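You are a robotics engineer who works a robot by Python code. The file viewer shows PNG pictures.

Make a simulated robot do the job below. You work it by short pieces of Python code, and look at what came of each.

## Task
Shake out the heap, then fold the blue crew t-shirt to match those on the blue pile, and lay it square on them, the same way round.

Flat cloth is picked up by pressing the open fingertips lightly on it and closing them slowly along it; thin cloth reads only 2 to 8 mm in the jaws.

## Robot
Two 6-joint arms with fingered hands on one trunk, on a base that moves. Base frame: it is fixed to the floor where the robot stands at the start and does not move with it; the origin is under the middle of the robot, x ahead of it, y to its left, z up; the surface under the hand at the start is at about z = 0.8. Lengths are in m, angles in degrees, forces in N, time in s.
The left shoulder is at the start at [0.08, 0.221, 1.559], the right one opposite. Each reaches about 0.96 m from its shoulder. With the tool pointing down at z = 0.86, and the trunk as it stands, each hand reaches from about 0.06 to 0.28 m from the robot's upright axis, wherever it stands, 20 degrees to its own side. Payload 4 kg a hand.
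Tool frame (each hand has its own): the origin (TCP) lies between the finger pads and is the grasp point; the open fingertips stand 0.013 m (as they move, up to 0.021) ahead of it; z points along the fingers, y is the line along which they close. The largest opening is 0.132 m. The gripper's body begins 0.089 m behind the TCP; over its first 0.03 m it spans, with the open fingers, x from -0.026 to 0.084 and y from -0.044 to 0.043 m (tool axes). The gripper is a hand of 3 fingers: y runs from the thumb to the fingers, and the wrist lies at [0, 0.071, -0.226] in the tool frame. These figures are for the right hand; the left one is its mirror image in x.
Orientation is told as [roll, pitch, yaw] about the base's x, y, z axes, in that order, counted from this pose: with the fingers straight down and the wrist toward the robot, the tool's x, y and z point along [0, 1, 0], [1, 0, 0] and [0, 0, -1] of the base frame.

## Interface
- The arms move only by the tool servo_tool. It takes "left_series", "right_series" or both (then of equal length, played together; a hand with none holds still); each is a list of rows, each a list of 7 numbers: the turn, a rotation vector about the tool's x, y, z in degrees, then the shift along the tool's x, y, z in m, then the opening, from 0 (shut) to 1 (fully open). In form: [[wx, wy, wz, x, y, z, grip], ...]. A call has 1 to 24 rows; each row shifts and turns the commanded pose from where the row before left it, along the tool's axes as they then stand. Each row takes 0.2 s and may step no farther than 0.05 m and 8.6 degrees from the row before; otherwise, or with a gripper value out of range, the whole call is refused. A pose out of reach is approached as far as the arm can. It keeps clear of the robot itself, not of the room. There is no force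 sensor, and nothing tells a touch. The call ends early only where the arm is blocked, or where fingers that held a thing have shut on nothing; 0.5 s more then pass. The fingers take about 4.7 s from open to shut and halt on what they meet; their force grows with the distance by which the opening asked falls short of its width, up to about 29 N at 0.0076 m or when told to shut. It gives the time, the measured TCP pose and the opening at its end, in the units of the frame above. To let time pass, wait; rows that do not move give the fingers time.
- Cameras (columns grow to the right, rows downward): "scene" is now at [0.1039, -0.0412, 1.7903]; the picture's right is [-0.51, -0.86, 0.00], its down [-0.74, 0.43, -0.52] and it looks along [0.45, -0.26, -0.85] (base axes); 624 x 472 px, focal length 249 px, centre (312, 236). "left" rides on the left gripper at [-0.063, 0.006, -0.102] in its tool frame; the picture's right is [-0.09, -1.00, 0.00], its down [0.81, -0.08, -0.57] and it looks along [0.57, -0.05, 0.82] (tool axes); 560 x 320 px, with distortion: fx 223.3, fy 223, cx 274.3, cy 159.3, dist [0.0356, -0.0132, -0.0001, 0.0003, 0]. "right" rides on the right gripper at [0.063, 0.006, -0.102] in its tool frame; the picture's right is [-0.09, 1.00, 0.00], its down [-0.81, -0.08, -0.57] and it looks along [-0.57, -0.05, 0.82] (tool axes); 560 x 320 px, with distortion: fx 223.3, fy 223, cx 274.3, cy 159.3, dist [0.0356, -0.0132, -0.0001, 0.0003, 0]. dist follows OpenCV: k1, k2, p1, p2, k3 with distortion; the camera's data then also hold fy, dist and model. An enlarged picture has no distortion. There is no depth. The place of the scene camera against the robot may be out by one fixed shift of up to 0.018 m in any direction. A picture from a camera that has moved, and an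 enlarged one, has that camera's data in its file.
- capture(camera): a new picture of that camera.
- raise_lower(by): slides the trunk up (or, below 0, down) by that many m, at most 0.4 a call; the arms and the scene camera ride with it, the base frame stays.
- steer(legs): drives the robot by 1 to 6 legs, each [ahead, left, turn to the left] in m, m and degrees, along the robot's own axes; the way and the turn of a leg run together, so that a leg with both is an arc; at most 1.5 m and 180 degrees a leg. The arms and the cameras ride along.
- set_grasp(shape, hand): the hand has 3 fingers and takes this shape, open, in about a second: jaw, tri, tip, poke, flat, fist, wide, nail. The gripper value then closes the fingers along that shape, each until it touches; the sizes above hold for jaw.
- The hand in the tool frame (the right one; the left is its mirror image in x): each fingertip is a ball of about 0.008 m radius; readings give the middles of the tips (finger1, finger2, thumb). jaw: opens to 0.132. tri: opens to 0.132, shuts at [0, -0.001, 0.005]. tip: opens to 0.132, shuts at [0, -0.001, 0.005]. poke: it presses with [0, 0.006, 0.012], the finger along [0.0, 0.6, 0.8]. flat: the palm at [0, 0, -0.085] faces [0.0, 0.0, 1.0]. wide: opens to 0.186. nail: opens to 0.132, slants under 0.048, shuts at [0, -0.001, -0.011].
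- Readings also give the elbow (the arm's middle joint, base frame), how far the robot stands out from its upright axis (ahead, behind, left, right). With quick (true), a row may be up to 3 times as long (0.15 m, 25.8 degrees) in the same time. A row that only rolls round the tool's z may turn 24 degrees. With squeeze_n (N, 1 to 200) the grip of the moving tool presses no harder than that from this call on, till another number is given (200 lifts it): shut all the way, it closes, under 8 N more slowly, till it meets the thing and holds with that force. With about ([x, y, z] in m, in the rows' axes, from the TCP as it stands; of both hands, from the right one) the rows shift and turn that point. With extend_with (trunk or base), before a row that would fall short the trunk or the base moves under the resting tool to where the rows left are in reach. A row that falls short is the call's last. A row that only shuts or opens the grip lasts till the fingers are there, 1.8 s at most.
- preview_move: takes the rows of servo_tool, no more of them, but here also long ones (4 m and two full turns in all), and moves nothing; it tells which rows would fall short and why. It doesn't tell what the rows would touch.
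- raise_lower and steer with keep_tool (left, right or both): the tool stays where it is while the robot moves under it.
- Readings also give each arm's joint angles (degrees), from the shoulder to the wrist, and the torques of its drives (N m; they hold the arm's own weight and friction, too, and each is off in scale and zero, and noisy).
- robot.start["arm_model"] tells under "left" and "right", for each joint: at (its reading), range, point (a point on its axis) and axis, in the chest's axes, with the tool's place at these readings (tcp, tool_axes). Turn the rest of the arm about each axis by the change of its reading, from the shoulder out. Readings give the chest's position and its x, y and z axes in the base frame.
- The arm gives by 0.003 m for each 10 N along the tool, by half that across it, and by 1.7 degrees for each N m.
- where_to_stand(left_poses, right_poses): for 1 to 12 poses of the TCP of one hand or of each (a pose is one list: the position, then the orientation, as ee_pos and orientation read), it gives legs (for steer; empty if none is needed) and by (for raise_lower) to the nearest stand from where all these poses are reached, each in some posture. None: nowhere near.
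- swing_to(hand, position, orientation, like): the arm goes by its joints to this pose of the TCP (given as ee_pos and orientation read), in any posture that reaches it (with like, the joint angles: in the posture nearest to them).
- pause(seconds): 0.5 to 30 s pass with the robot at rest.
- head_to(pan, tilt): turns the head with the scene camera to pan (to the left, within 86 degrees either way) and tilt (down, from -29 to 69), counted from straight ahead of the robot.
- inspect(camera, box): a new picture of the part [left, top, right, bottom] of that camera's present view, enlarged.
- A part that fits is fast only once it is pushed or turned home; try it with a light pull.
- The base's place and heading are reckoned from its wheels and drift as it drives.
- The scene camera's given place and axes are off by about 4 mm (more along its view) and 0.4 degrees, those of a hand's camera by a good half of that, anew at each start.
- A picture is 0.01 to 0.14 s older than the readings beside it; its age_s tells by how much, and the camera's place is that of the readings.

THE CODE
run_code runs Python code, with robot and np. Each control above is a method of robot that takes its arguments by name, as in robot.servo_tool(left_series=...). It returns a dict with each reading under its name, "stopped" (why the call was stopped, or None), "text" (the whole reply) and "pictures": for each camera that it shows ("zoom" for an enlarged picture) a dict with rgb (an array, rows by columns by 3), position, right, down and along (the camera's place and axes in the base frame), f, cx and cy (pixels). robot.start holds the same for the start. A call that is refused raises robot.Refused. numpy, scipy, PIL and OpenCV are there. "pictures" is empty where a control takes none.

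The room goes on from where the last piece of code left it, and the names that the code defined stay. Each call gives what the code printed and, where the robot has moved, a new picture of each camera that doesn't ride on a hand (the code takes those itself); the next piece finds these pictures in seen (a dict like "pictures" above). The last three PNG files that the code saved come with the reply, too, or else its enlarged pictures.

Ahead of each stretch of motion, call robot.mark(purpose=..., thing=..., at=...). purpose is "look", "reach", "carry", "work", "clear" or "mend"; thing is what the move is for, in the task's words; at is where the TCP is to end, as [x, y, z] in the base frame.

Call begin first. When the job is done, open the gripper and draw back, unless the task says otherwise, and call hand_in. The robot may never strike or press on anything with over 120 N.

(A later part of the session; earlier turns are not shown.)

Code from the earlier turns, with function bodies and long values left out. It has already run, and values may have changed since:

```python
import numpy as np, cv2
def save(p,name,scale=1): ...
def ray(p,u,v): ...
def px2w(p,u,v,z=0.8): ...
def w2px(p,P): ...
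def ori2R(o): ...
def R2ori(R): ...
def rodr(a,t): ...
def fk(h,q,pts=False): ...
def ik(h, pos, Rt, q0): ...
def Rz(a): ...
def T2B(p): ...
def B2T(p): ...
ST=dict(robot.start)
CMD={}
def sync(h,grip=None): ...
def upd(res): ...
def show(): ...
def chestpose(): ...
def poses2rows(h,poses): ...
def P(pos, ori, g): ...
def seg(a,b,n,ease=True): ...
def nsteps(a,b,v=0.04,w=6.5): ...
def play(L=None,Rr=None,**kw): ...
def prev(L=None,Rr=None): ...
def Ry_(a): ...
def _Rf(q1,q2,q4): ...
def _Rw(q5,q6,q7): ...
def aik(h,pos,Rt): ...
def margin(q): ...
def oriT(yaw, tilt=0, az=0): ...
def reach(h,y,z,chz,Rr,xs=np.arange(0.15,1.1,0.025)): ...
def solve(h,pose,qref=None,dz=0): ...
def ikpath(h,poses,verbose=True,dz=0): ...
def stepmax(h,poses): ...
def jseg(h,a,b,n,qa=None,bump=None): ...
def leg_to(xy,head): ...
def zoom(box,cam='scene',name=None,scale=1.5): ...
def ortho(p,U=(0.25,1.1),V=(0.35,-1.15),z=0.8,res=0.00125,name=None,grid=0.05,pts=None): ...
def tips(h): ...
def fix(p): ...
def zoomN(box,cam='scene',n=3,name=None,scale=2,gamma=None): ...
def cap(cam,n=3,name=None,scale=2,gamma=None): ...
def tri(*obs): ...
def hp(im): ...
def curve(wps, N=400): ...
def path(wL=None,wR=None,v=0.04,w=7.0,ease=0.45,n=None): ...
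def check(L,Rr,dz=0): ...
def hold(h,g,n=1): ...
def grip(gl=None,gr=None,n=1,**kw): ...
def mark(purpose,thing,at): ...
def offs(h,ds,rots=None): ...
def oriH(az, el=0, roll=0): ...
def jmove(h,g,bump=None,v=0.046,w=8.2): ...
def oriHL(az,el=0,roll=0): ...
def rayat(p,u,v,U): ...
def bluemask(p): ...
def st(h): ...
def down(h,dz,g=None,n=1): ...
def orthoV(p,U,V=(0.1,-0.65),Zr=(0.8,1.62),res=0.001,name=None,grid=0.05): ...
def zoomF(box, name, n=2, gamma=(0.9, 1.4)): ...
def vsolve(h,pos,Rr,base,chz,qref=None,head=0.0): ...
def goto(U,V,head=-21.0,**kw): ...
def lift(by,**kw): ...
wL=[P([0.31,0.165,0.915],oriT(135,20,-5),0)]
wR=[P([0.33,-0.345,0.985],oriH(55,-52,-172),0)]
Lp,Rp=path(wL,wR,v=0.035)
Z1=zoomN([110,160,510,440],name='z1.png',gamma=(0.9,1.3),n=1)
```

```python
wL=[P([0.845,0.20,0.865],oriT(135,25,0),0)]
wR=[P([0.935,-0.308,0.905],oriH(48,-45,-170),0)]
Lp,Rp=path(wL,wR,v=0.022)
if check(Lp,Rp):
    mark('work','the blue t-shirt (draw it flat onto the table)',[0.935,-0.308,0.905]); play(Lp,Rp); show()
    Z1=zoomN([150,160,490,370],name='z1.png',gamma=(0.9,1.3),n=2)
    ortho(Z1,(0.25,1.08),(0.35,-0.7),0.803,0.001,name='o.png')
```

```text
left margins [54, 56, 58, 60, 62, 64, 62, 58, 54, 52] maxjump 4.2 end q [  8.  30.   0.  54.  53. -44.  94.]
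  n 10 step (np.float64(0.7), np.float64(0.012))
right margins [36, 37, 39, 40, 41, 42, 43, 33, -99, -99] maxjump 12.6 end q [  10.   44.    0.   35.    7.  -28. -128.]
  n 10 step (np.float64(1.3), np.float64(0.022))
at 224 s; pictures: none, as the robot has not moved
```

```python
lift(-0.07,keep_tool='both')
Lp,Rp=path(wL,wR,v=0.022)
if check(Lp,Rp):
    mark('work','the blue t-shirt (draw it flat onto the table)',[0.935,-0.308,0.905]); play(Lp,Rp); show()
    Z1=zoomN([150,150,490,370],name='z1.png',gamma=(0.9,1.3),n=2)
    ortho(Z1,(0.25,1.08),(0.35,-0.7),0.803,0.001,name='o.png')
```

```text
left margins [46, 48, 49, 51, 53, 55, 57, 59, 61, 62, 63] maxjump 3.2 end q [  8.  29.   0.  67.  44. -52. 106.]
  n 11 step (np.float64(0.6), np.float64(0.011))
right margins [38, 39, 40, 41, 42, 43, 45, 46, 47, 41, 36] maxjump 7.9 end q [   9.   48.    0.   38.    5.  -34. -124.]
  n 11 step (np.float64(1.1), np.float64(0.02))
left T [0.8457 0.1999 0.8644] [-17.9  17.4 132.3] w 0.0095 err [ 0.7 -0.4 -0.6] q [8.1, 28.0, 0.0, 68.6, 44.0, -53.0, 107.2]
right T [ 0.9361 -0.3076  0.905 ] [-44.4  -7.  131. ] w 0.0 err [1.2 0.  0. ] q [9.4, 46.0, 0.0, 41.6, 5.0, -36.0, -123.9]
t 230.2 stopped None base [0.0486, -0.0685, -21.3] chest [0.0559, -0.0715, 1.3613]
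at 230 s; pictures: scene, z1.png, o.png
```

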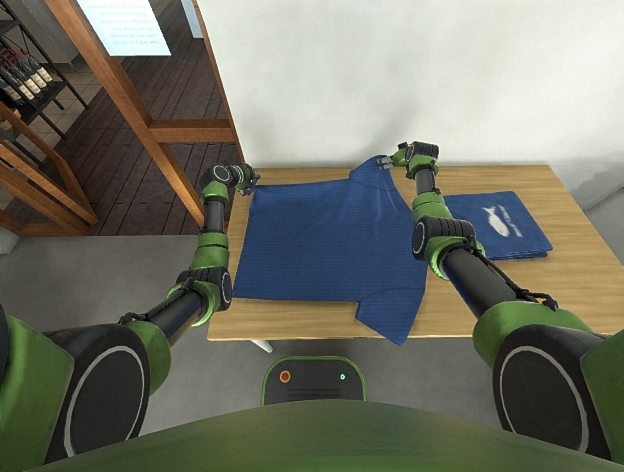

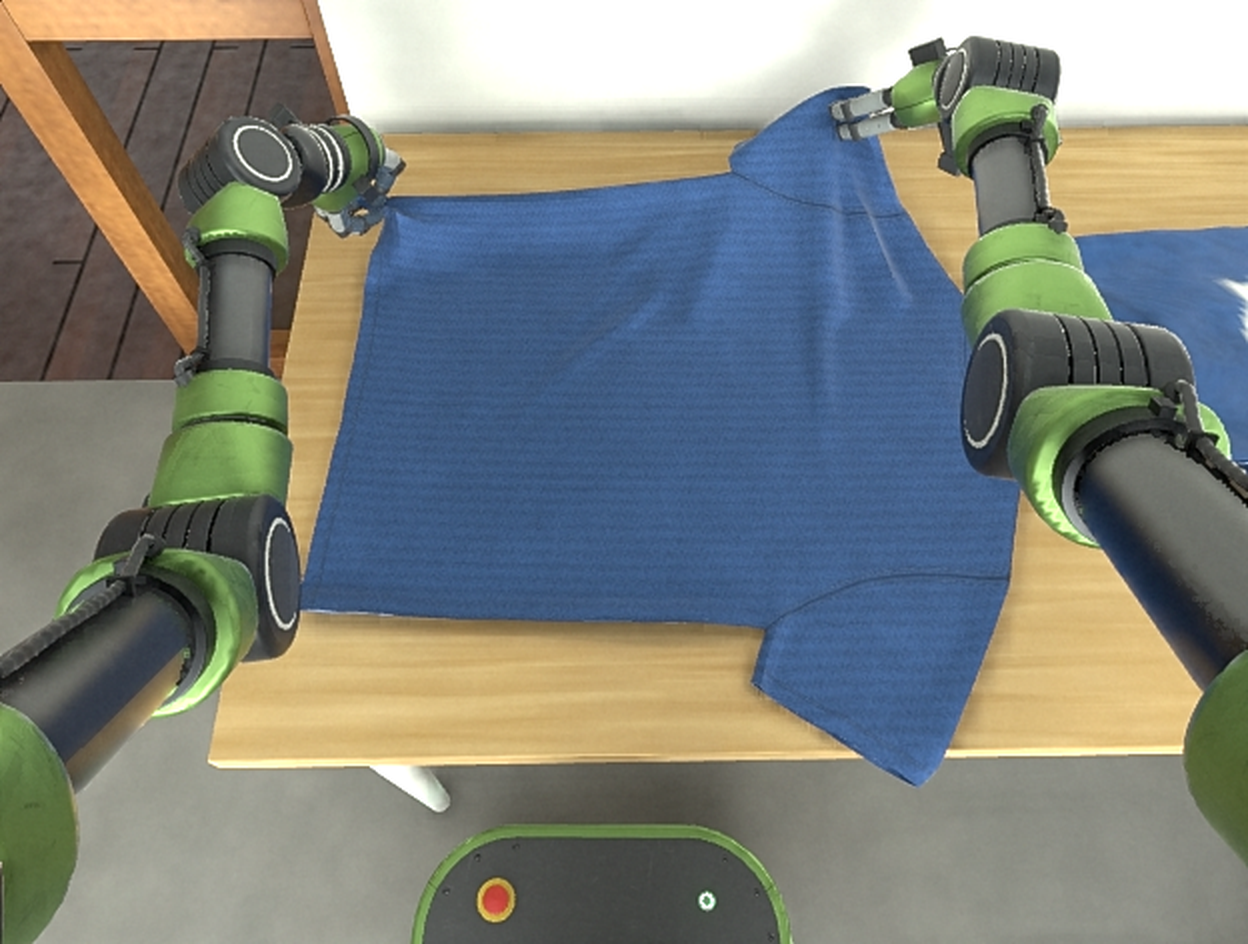

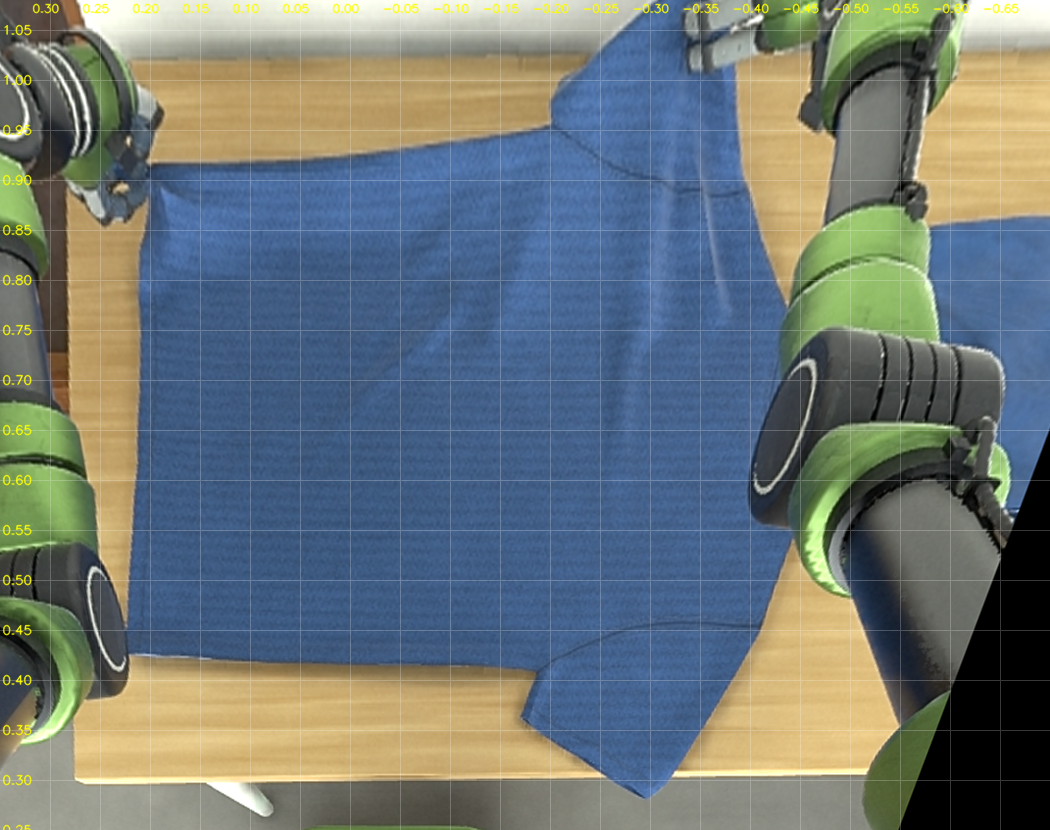

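```python
Lc=cap('left',name='l.png',n=4,gamma=(0.9,1.3))
ortho(Lc,(0.25,1.0),(0.35,-0.7),0.804,0.001,name='ol.png')
Z2=zoomN([300,140,450,300],name='z2.png',gamma=(0.9,1.5),n=2)
```

```text
at 230 s; pictures: l.png, ol.png, z2.png
```

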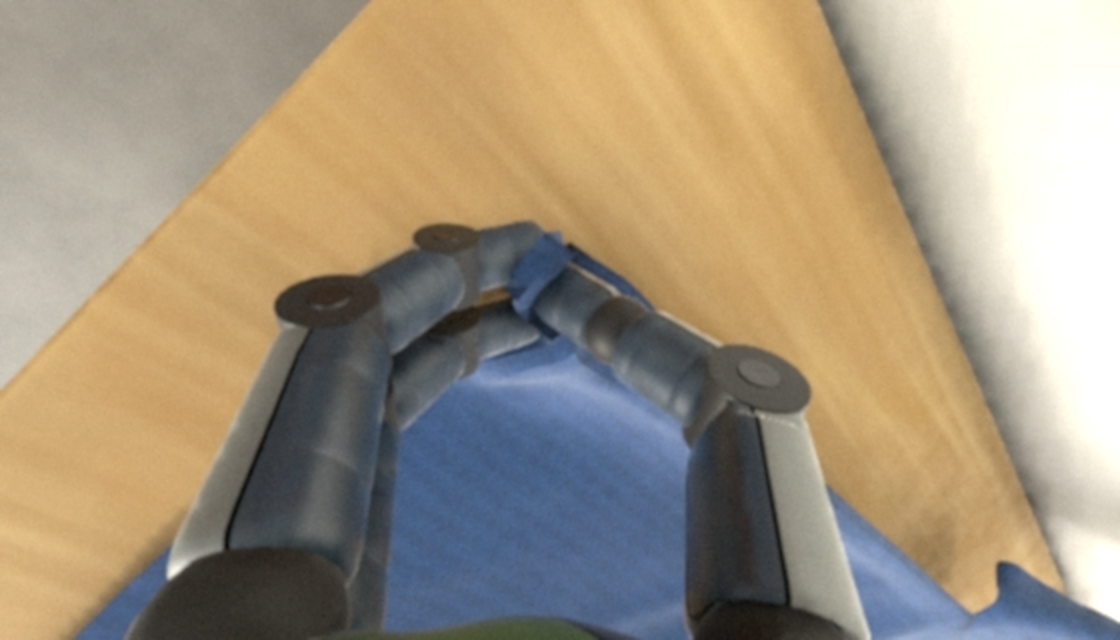

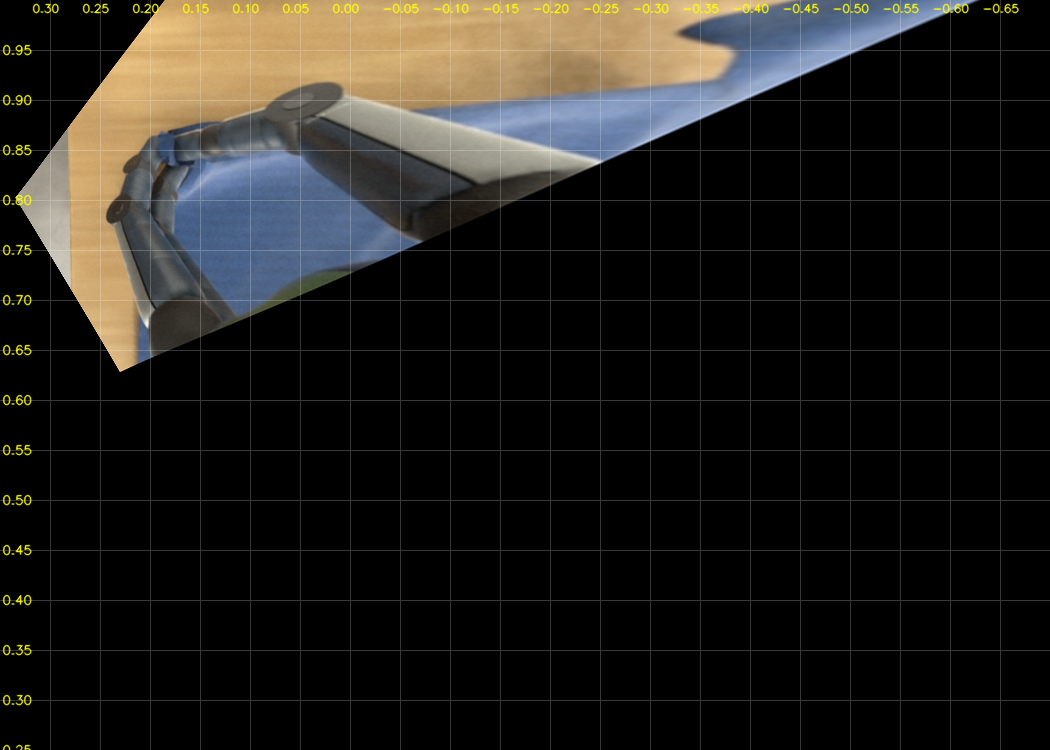

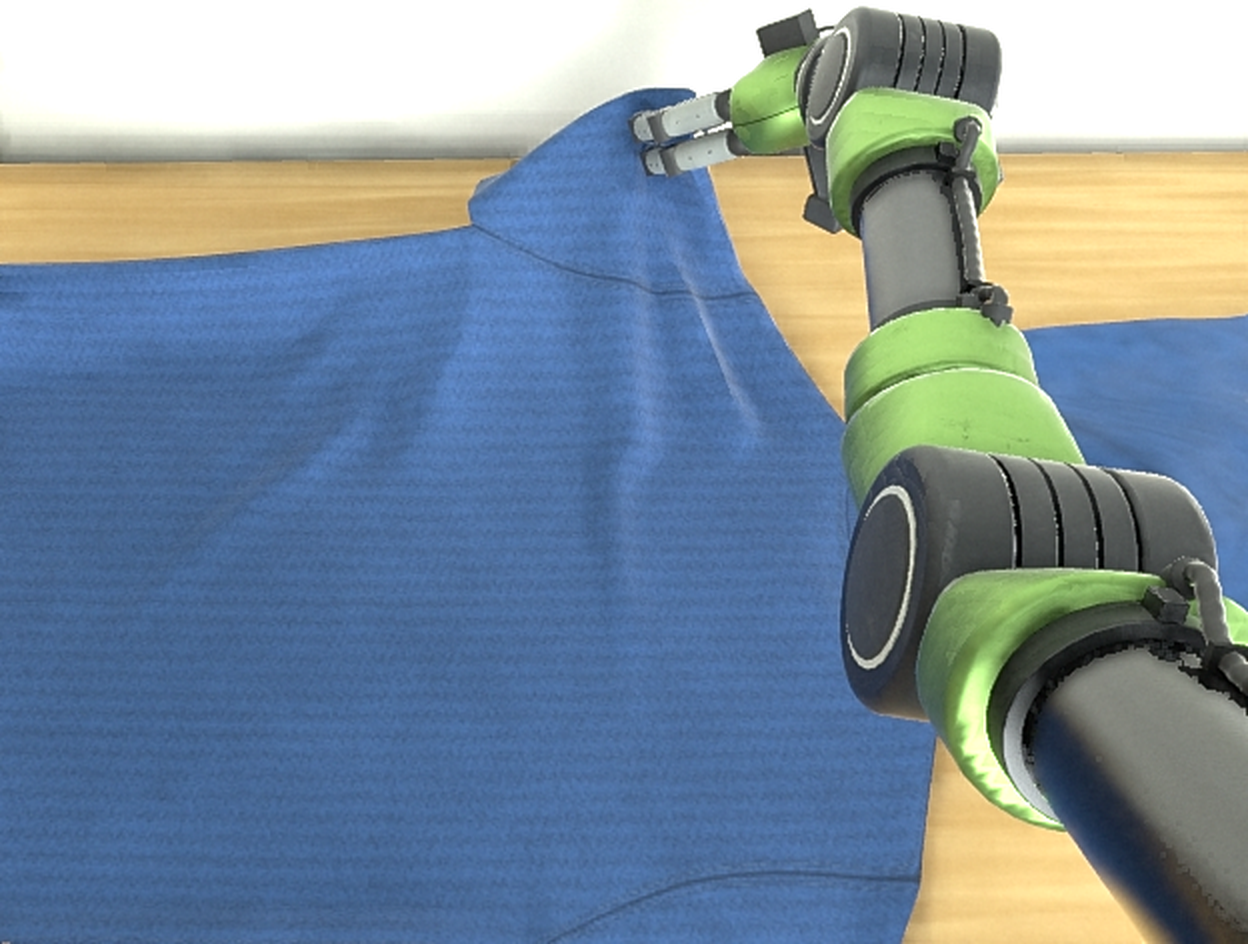

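```python
A,e=tri((Z2,472/2,226/2),(Lc,968/2,612/2)); print('far armpit',A,e)
print('far sleeve under corner',tri((Z2,478/2,185/2),(Lc,998/2,563/2)))
Z3=zoomN([215,270,445,360],name='z3.png',gamma=(0.9,1.4),n=2)
ortho(Z3,(0.25,0.58),(0.28,-0.5),0.805,0.000625,name='o.png')
```

```text
far armpit [ 0.9    -0.1894  0.8532] [0.0039, 0.0039]
far sleeve under corner (array([ 0.9427, -0.1978,  0.8468]), [0.0063, 0.0063])
at 230 s; pictures: z3.png, o.png
```

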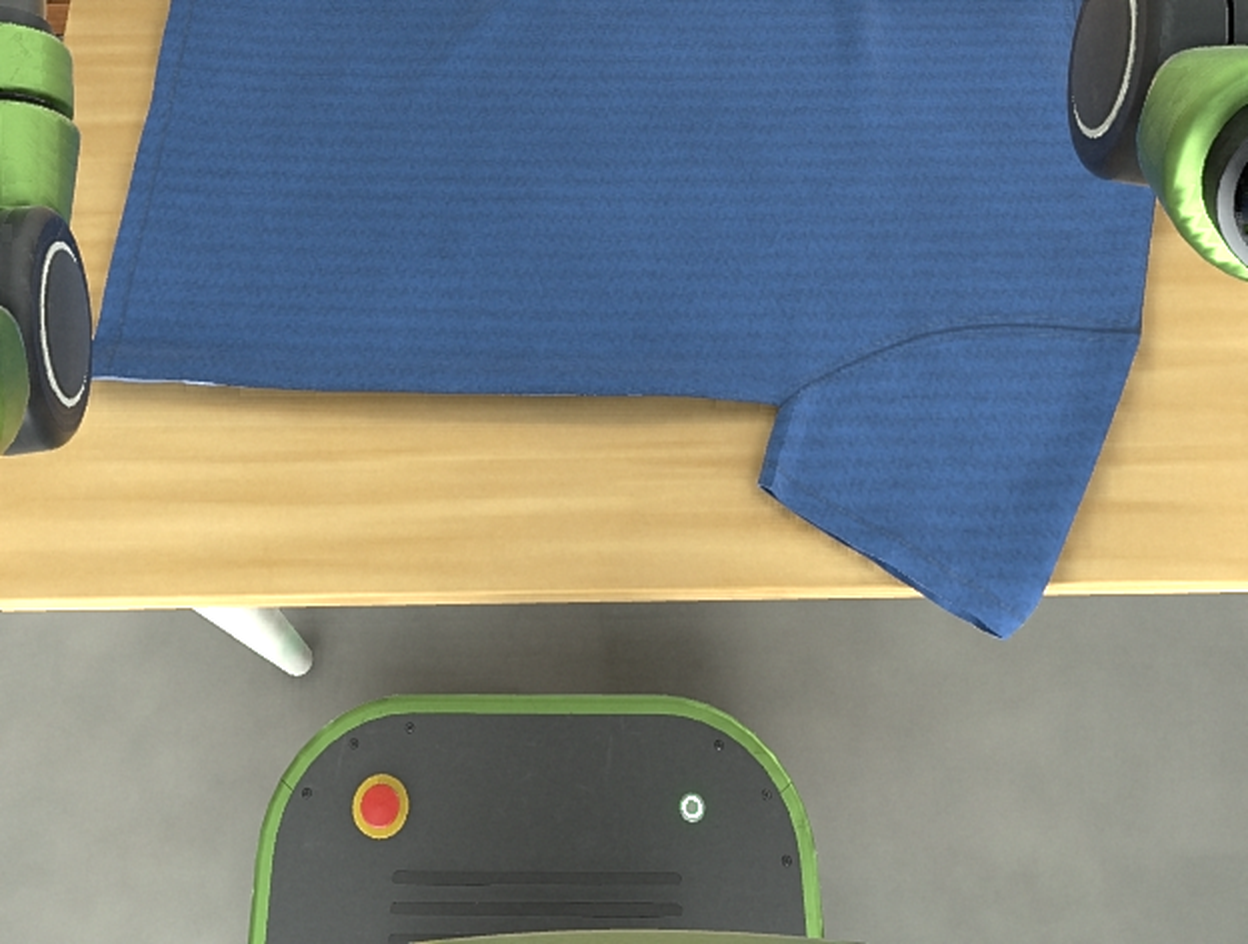

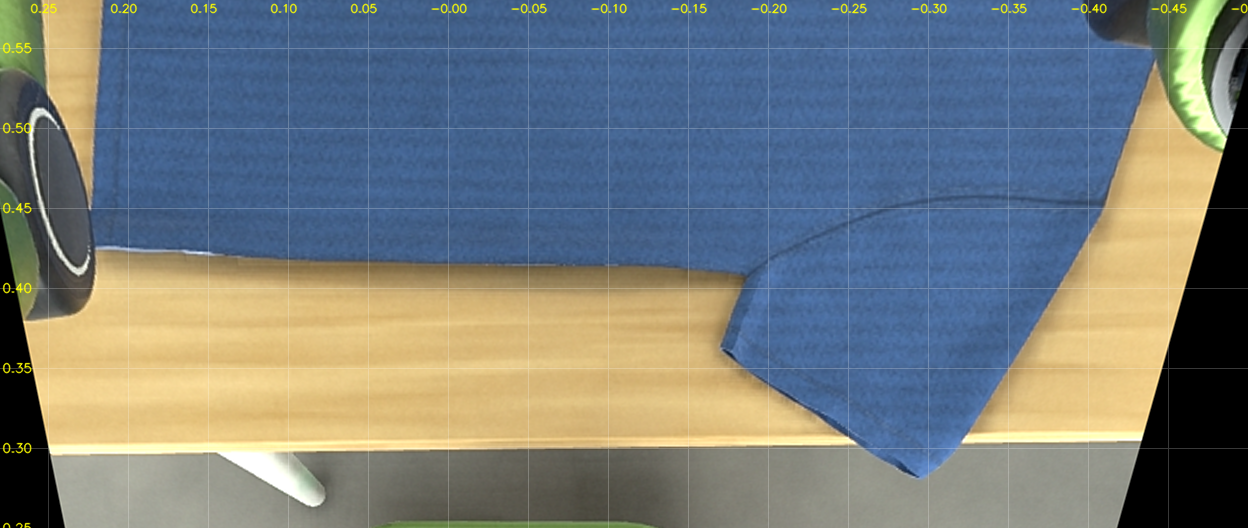

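```python
def handpts(h,w=0.0):
    s=1 if h=='right' else -1
    pts=[[0.012*k,0.008+w/2,0.013] for k in(-1,1)]+[[0,-0.009-w/2,0.013]]
    pts+=[[0.022*k,0.035+w/2,-0.025] for k in(-1,1)]+[[0.022*k,0.05+w/3,-0.05] for k in(-1,1)]+[[0,-0.05-w/3,-0.04]]
    pts+=[[s*x,y,z] for x in(-0.026,0.084) for y in(-0.044,0.043) for z in(-0.089,-0.119) if not(x>0.05 and abs(y)>0.04)]+[[s*0.084,y,z] for y in(-0.015,0.025) for z in(-0.089,-0.119)]+[[-s*0.05,0.0,-0.11]]
    return np.array(pts)
def lowest(h,Rr,w=0.0):
    a=(handpts(h,w)@Rr.T)[:,2].min(); wr=(Rr@np.array([0,0.071,-0.226]))[2]-0.065
    return min(a,wr)
q0=np.array(ST['right_joint angles'],float)
for az,el,roll in ((48,-45,-170),(45,-45,-200),(30,-45,-200),(30,-45,-220),(20,-45,-230),(10,-45,-250),(30,-40,-235),(45,-40,-225),(0,-50,-225),(0,-45,-240)):
    Rr=oriH(az,el,roll); q=solve('right',P([0.63,-0.31,0.84],Rr,0),q0)
    print((az,el,roll),'y',Rr[:,1].round(2),'x',Rr[:,0].round(2),q.round(0),round(margin(q)),'low %.3f %.3f'%(lowest('right',Rr),lowest('right',Rr,0.03)))
for yaw,tilt,az in ((135,25,0),(130,50,0),(130,60,0),(125,70,0),(110,70,-10),(130,60,-25),(100,65,-35)):
    Rr=oriT(yaw,tilt,az); q=solve('left',P([0.726,0.20,0.835],Rr,0))
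    print((yaw,tilt,az),'y',Rr[:,1].round(2),'x',Rr[:,0].round(2),q.round(0),round(margin(q)),'low %.3f %.3f'%(lowest('left',Rr),lowest('left',Rr,0.03)))
```

```text
(48, -45, -170) y [-0.65  0.75  0.12] x [-0.6 -0.4 -0.7] [  18.   -6.    0.  106.   13.  -50. -134.] 38 low -0.017 -0.015
(45, -45, -200) y [-0.84  0.49 -0.24] x [-0.23 -0.71 -0.66] [  21.   -8.    0.  104.   41.  -38. -178.] -6 low -0.019 -0.023
(30, -45, -200) y [-0.68  0.69 -0.24] x [-0.4  -0.63 -0.66] [  14.  -12.    0.  108.    6.  -28. -141.] 31 low -0.019 -0.023
(30, -45, -220) y [-0.78  0.44 -0.45] x [-0.15 -0.83 -0.54] [  18.  -12.    0.  105. -136.   24.  -12.] 28 low -0.019 -0.026
(20, -45, -230) y [-0.73  0.42 -0.54] x [-0.17 -0.88 -0.45] [  14.  -15.    0.  106. -145.   15.   -8.] 19 low -0.019 -0.027
(10, -45, -250) y [-0.71  0.22 -0.66] x [-0.07 -0.97 -0.24] [  11.  -16.    0.  106. -126.   11.  -41.] 38 low -0.017 -0.027
(30, -40, -235) y [-0.74  0.23 -0.63] x [ 0.09 -0.89 -0.44] [ 22. -12.   0. 101. -97.  31. -59.] 46 low -0.019 -0.028
(45, -40, -225) y [-0.82  0.18 -0.54] x [ 0.18 -0.82 -0.54] [  27.   -7.    0.   97. -101.   45.  -49.] 50 low -0.019 -0.027
(0, -50, -225) y [-0.54  0.71 -0.45] x [-0.54 -0.71 -0.45] [ -1. -13.   0. 108. -53. -37. -96.] 39 low -0.019 -0.026
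(0, -45, -240) y [-0.61  0.5  -0.61] x [-0.35 -0.87 -0.35] [  2. -16.   0. 107. -63. -19. -95.] 40 low -0.018 -0.028
(135, 25, 0) y [-0.64  0.71 -0.3 ] x [-0.64 -0.71 -0.3 ] [ 10.   9.   0.  91.  44. -56. 108.] 56 low -0.018 -0.022
(130, 50, 0) y [-0.41  0.77 -0.49] x [-0.49 -0.64 -0.59] [ 12.  -0.   0.  89.  76. -43.  63.] 58 low -0.019 -0.027
(130, 60, 0) y [-0.32  0.77 -0.56] x [-0.38 -0.64 -0.66] [ 13.  -1.   0.  85.  96. -42.  40.] 62 low -0.022 -0.030
(125, 70, 0) y [-0.2   0.82 -0.54] x [-0.28 -0.57 -0.77] [ 13.  -1.   0.  78. 109. -48.  17.] 55 low -0.027 -0.035
(110, 70, -10) y [-0.02  0.88 -0.47] x [-0.38 -0.44 -0.81] [ 19.   3.   0.  75.  99. -64.  20.] 51 low -0.026 -0.033
(130, 60, -25) y [-0.23  0.57 -0.78] x [-0.57 -0.73 -0.37] [ 21.   6.   0.  73. 104. -64.  53.] 51 low -0.023 -0.035
(100, 65, -35) y [ 0.16  0.75 -0.64] x [-0.65 -0.41 -0.64] [ 25.  16.   0.  59.  96. -89.  34.] 26 low -0.026 -0.036
at 230 s; pictures: none, as the robot has not moved
```

```python
wL=[P([0.825,0.201,0.876],oriT(134,30),0),P([0.787,0.201,0.886],oriT(132,38),0),P([0.753,0.201,0.876],oriT(130,46),0),P([0.732,0.201,0.852],oriT(128,52),0),P([0.728,0.201,0.836],oriT(128,55),0)]
wR=[P([0.875,-0.308,0.948],oriH(48,-44,-174),0),P([0.787,-0.309,0.972],oriH(46,-42,-180),0),P([0.707,-0.309,0.950],oriH(42,-42,-187),0),P([0.650,-0.309,0.893],oriH(39,-43,-193),0),P([0.637,-0.309,0.846],oriH(37,-44,-197),0)]
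Lp,Rp=path(wL,wR,v=0.024)
if check(Lp,Rp):
    mark('work','the blue t-shirt (fold the far side over)',[0.637,-0.309,0.846]); play(Lp,Rp); show()
    Z1=zoomN([170,160,470,370],name='z1.png',gamma=(0.9,1.3),n=2)
    ortho(Z1,(0.25,1.0),(0.35,-0.6),0.808,0.0009,name='o.png')
    Lc=cap('left',name='l.png',n=2,gamma=(0.9,1.3))
```

```text
left margins [63, 63, 63, 63, 63, 64, 61, 59, 57, 55, 54, 54, 54, 55, 56, 57, 59, 60] maxjump 5.6 end q [ 13.  -0.   0.  87.  84. -43.  51.]
  n 18 step (np.float64(2.3), np.float64(0.01))
right margins [43, 47, 45, 44, 43, 42, 41, 40, 38, 37, 35, 33, 31, 28, 25, 22, 19, 17] maxjump 9.1 end q [  17.  -10.    0.  106.   21.  -32. -155.]
  n 18 step (np.float64(1.5), np.float64(0.023))
left T [0.7285 0.2014 0.8355] [-48.2  30.3 114.4] w 0.0095 err [ 0.6  0.2 -0.5] q [12.9, -0.7, 0.0, 87.7, 83.6, -43.3, 52.2]
right T [ 0.6384 -0.3089  0.8462] [-44.7  12.2 139.1] w 0.0 err [ 1.3 -0.4  0.2] q [17.1, -9.9, 0.0, 106.8, 21.3, -32.5, -154.6]
t 235.3 stopped None base [0.0486, -0.0685, -21.3] chest [0.0534, -0.0704, 1.3613]
at 235 s; pictures: scene, z1.png, o.png, l.png
```

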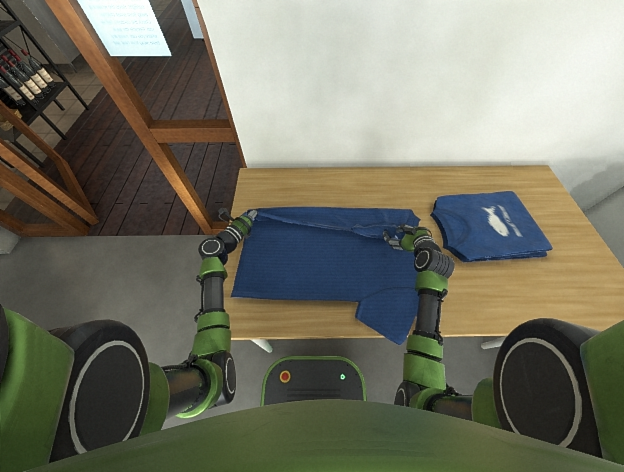

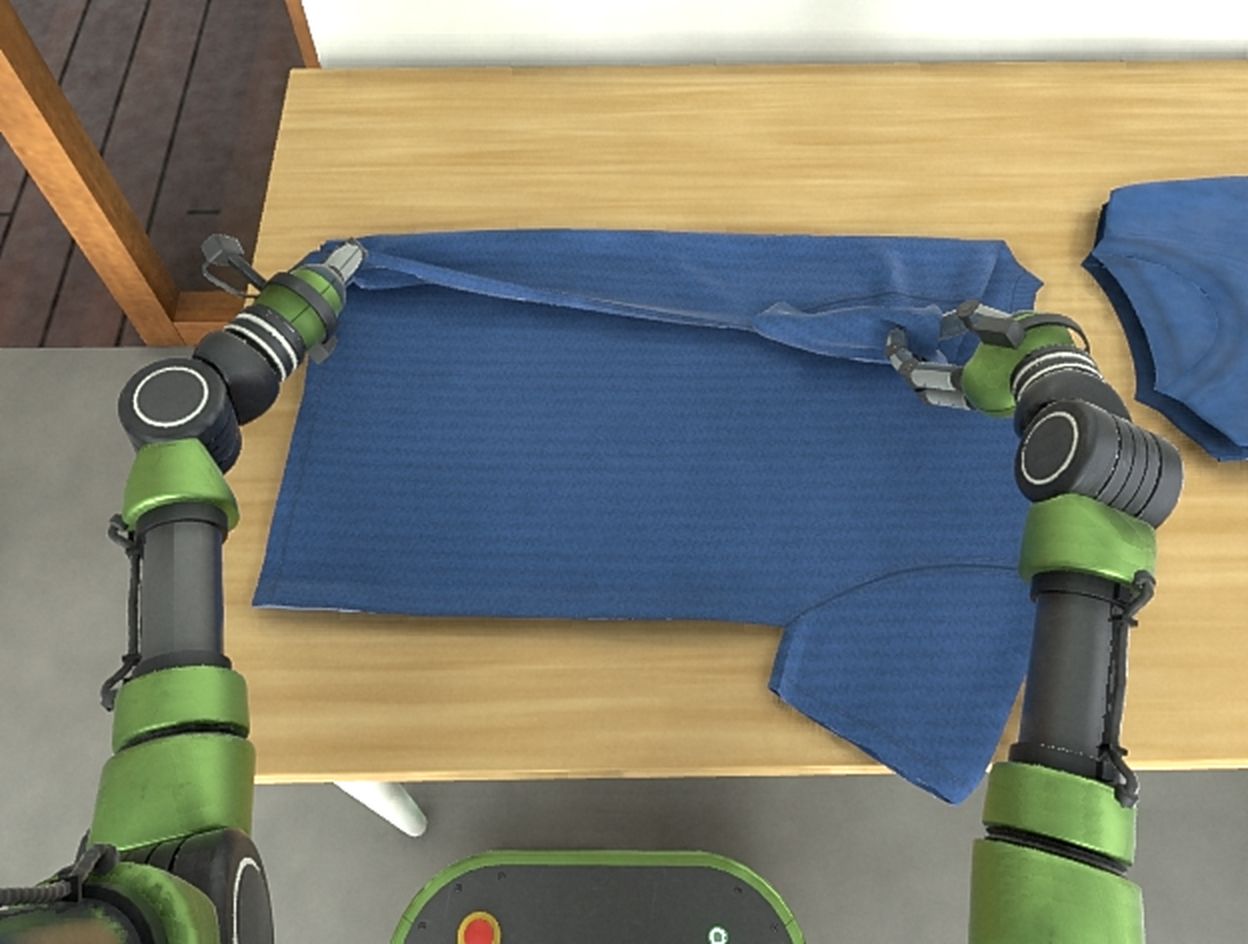

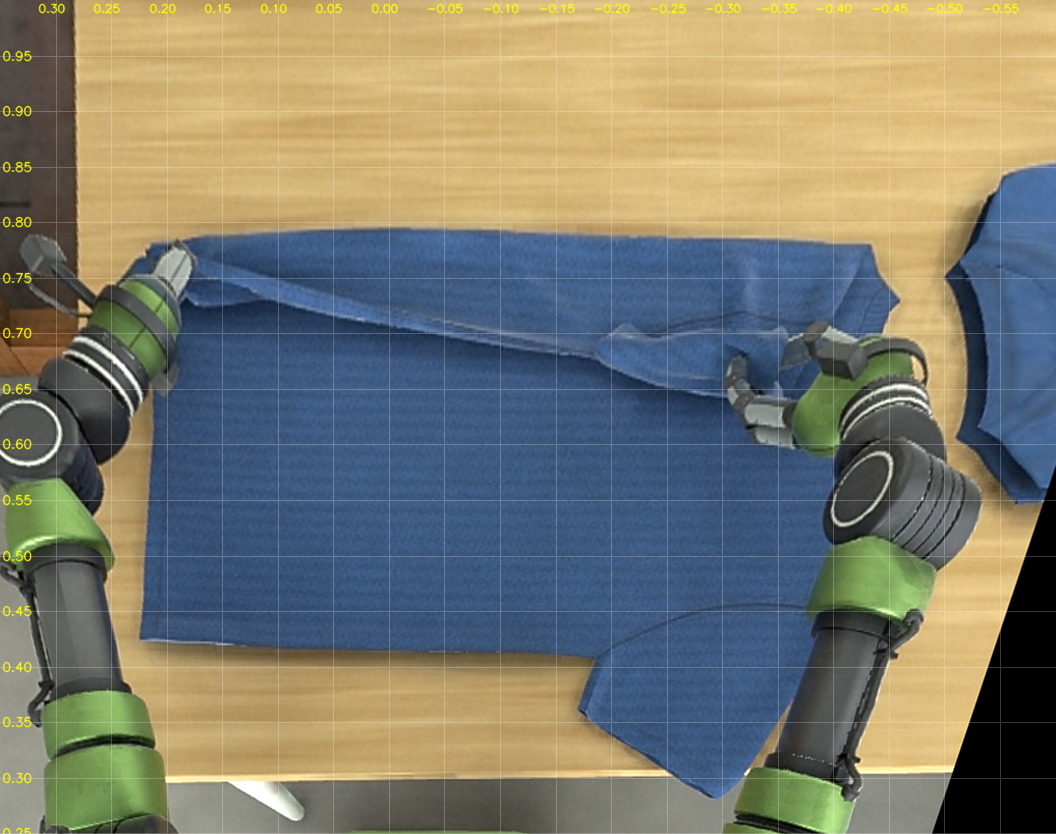

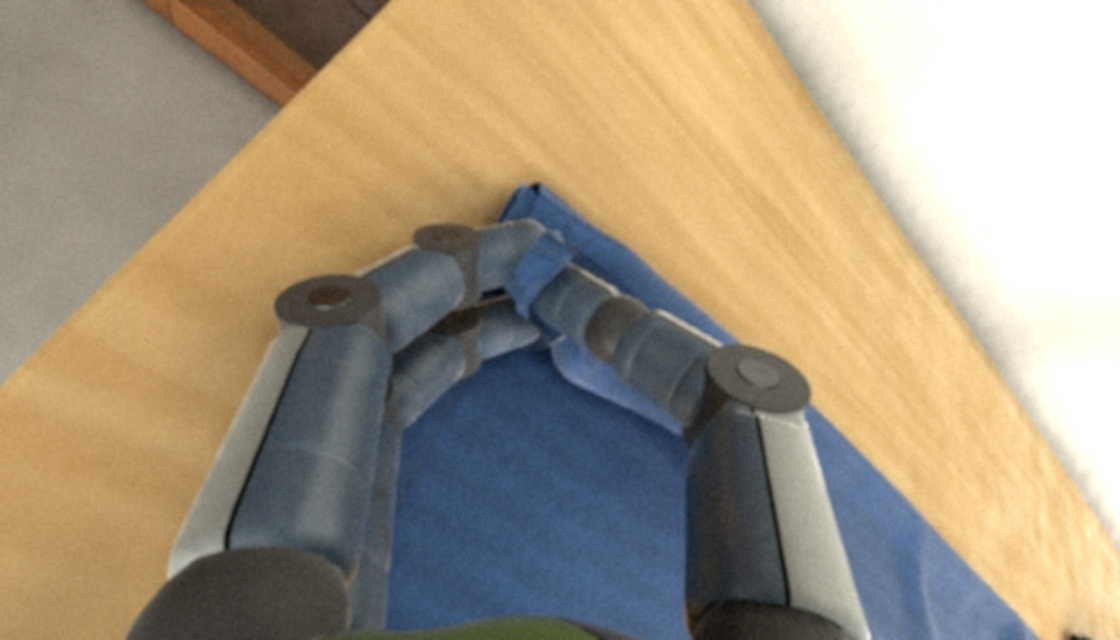

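```python
show()
Z1=zoomN([170,160,470,370],name='z1.png',gamma=(0.9,1.3),n=2); ortho(Z1,(0.25,1.0),(0.35,-0.6),0.808,0.0009,name='o.png')
import inspect as _i
```

```text
left T [0.7285 0.2014 0.8355] [-48.2  30.3 114.4] w 0.0095 err [ 0.6  0.2 -0.5] q [12.9, -0.7, 0.0, 87.7, 83.6, -43.3, 52.2]
right T [ 0.6384 -0.3089  0.8462] [-44.7  12.2 139.1] w 0.0 err [ 1.3 -0.4  0.2] q [17.1, -9.9, 0.0, 106.8, 21.3, -32.5, -154.6]
t 235.3 stopped None base [0.0486, -0.0685, -21.3] chest [0.0534, -0.0704, 1.3613]
at 235 s; pictures: z1.png, o.png
```

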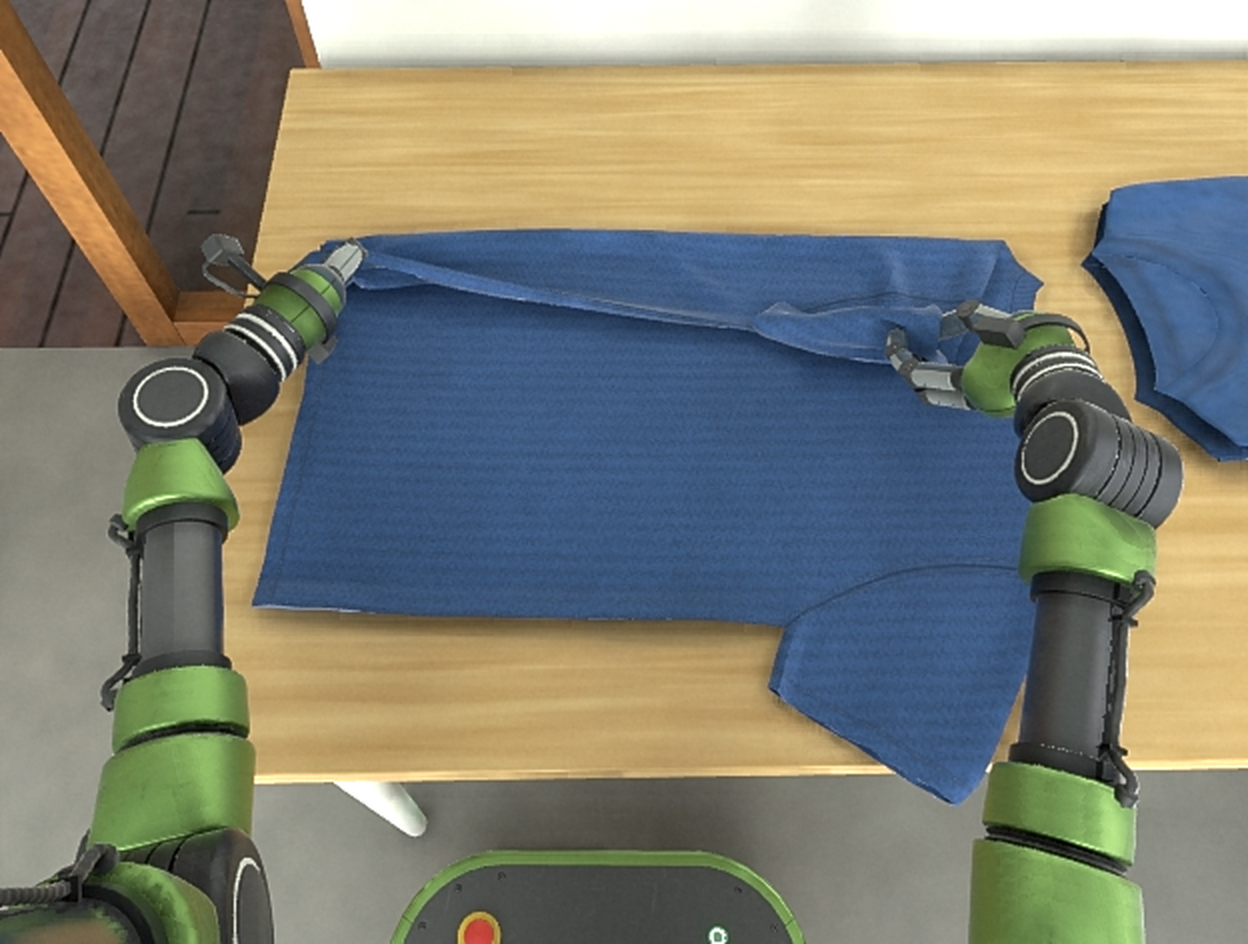

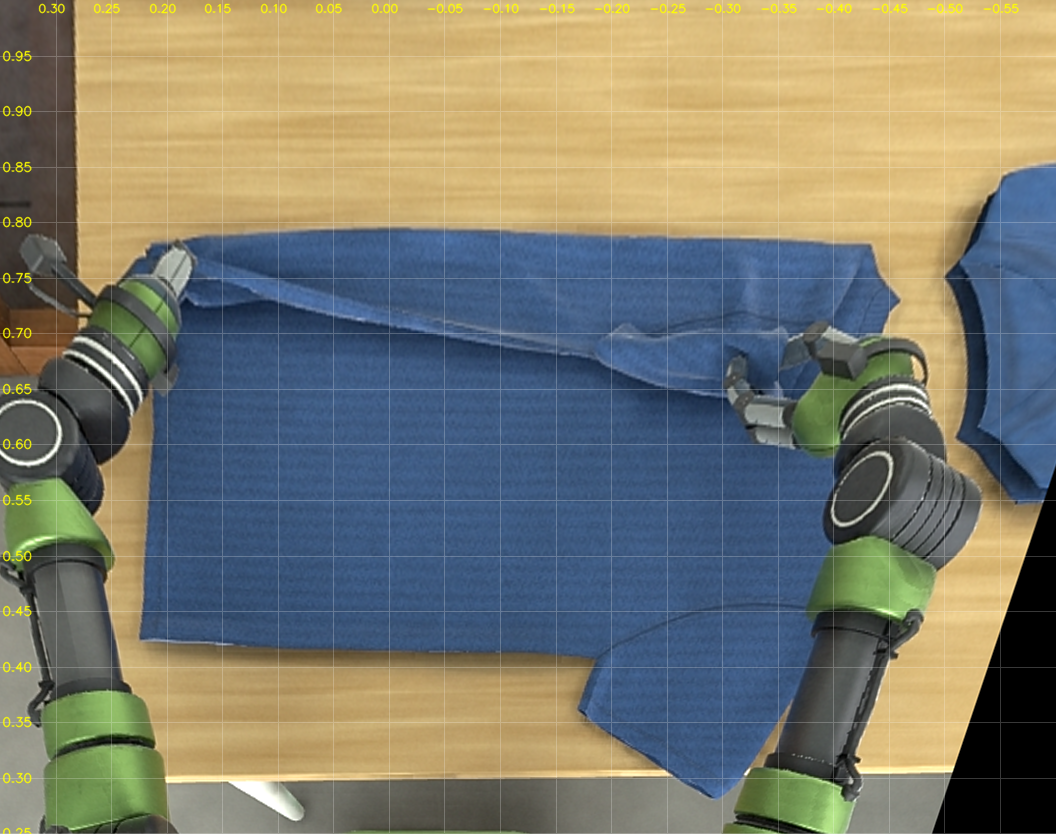

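```python
A=cap('left',name='a.png',gamma=(0.9,1.3)); B=cap('right',name='b.png',gamma=(0.9,1.3))
Z2=zoomN([215,195,300,260],name='z2.png',gamma=(0.9,1.3),n=2)
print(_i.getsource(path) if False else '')
```

```text
at 235 s; pictures: a.png, b.png, z2.png
```

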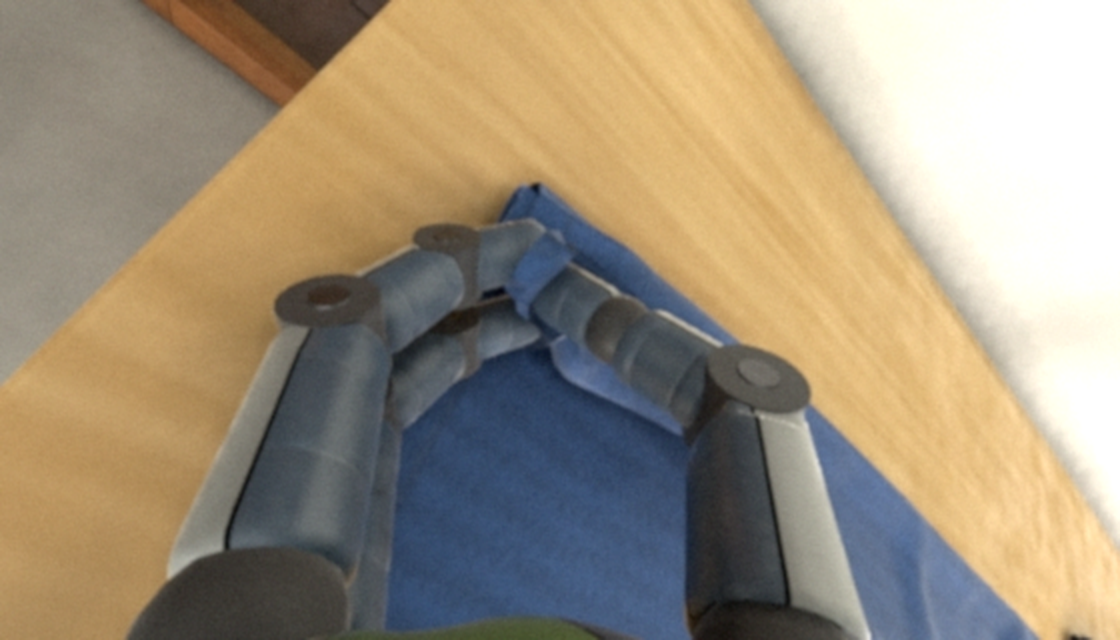

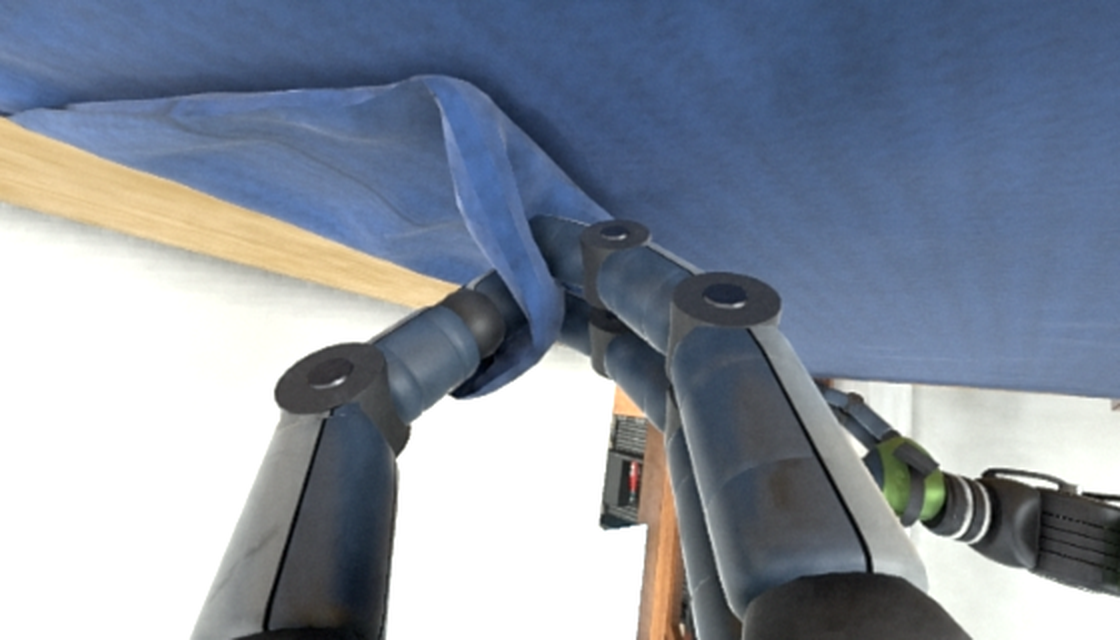

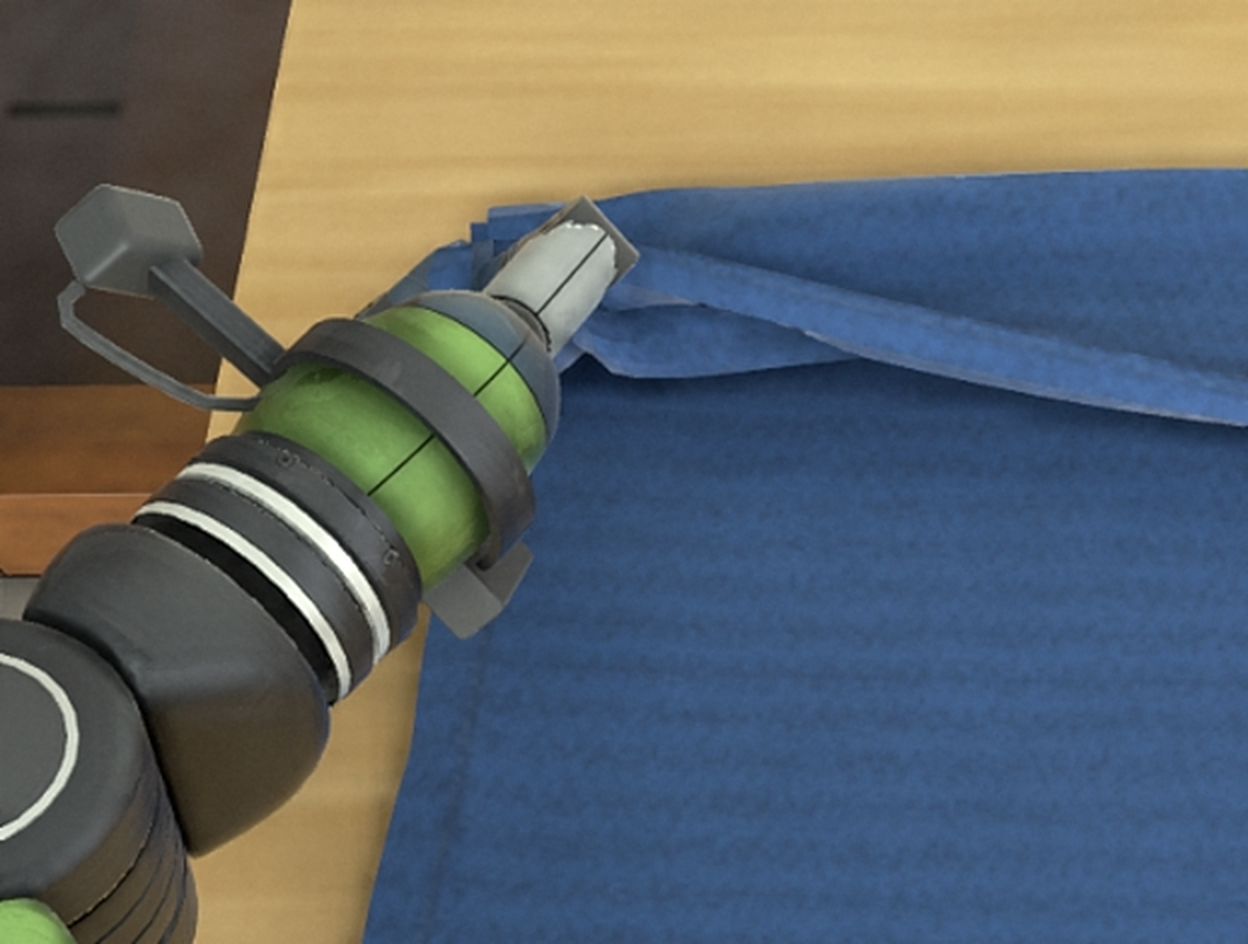

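```python
sync('left'); sync('right')
print(CMD['left'],CMD['right'])
RL=oriT(128,55); RR=oriH(37,-44,-197)
print(type(RL))
pl=np.array([0.7285,0.2014,0.8355]); pr=np.array([0.638,-0.309,0.846])
wL=[P(pl+[0.016,0,-0.003],RL,0.0)]; wR=[P(pr+[0.022,0,-0.004],RR,0.0)]
Lp,Rp=path(wL,wR,v=0.012)
print(len(Lp)); check(Lp,Rp)
print(lowest('left',RL,0.04),lowest('right',RR,0.04))
```

```text
[array([ 0.7523, -0.073 ,  0.8355]), array([[-0.64305335, -0.05120486,  0.76410762],
       [-0.41498083,  0.86187583, -0.29148065],
       [-0.64364066, -0.50452762, -0.57548117]]), 0.0] [array([ 0.4853, -0.5172,  0.8462]), array([[-0.55700187, -0.4603745 ,  0.69123385],
       [-0.46591852,  0.86220482,  0.19880338],
       [-0.68750916, -0.2113248 , -0.6947467 ]]), 0.0]
<class 'numpy.ndarray'>
4
left margins [61, 62, 63, 64] maxjump 1.6 end q [ 12.   2.   0.  83.  85. -43.  50.]
  n 4 step (np.float64(0.1), np.float64(0.005))
right margins [18, 18, 19, 19] maxjump 1.5 end q [  16.   -6.    0.  102.   20.  -31. -153.]
  n 4 step (np.float64(0.0), np.float64(0.007))
-0.029323471080311175 -0.023174264586173082
at 235 s; pictures: none, as the robot has not moved
```

```python
mark('work','far side fold of the t-shirt',pr+[0.022,0,0])
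wL=[P(pl+[0.016,0,0.002],RL,0.0)]; wR=[P(pr+[0.022,0,-0.002],RR,0.0)]
Lp,Rp=path(wL,wR,v=0.012); play(Lp,Rp)
mark('clear','far side fold of the t-shirt',pr+[-0.06,-0.05,0.09])
grip(0.22,0.22,1)
show()
A=cap('left',name='a.png',gamma=(0.9,1.3)); B=cap('right',name='b.png',gamma=(0.9,1.3))
Z1=zoomN([170,160,470,370],name='z1.png',gamma=(0.9,1.3),n=2)
```

```text
left T [0.7444 0.2012 0.837 ] [-48.2  30.3 114.4] w 0.0295 err [-0.1 -0.1 -0.5] q [12.4, 1.7, 0.0, 85.3, 83.6, -42.7, 52.2]
right T [ 0.6593 -0.3092  0.8443] [-44.7  12.2 139.1] w 0.0304 err [-0.7  0.1  0.3] q [16.1, -6.9, 0.0, 103.6, 19.8, -31.9, -153.0]
t 237.7 stopped None base [0.0486, -0.0685, -21.3] chest [0.0536, -0.0704, 1.3613]
at 238 s; pictures: scene, a.png, b.png, z1.png
```

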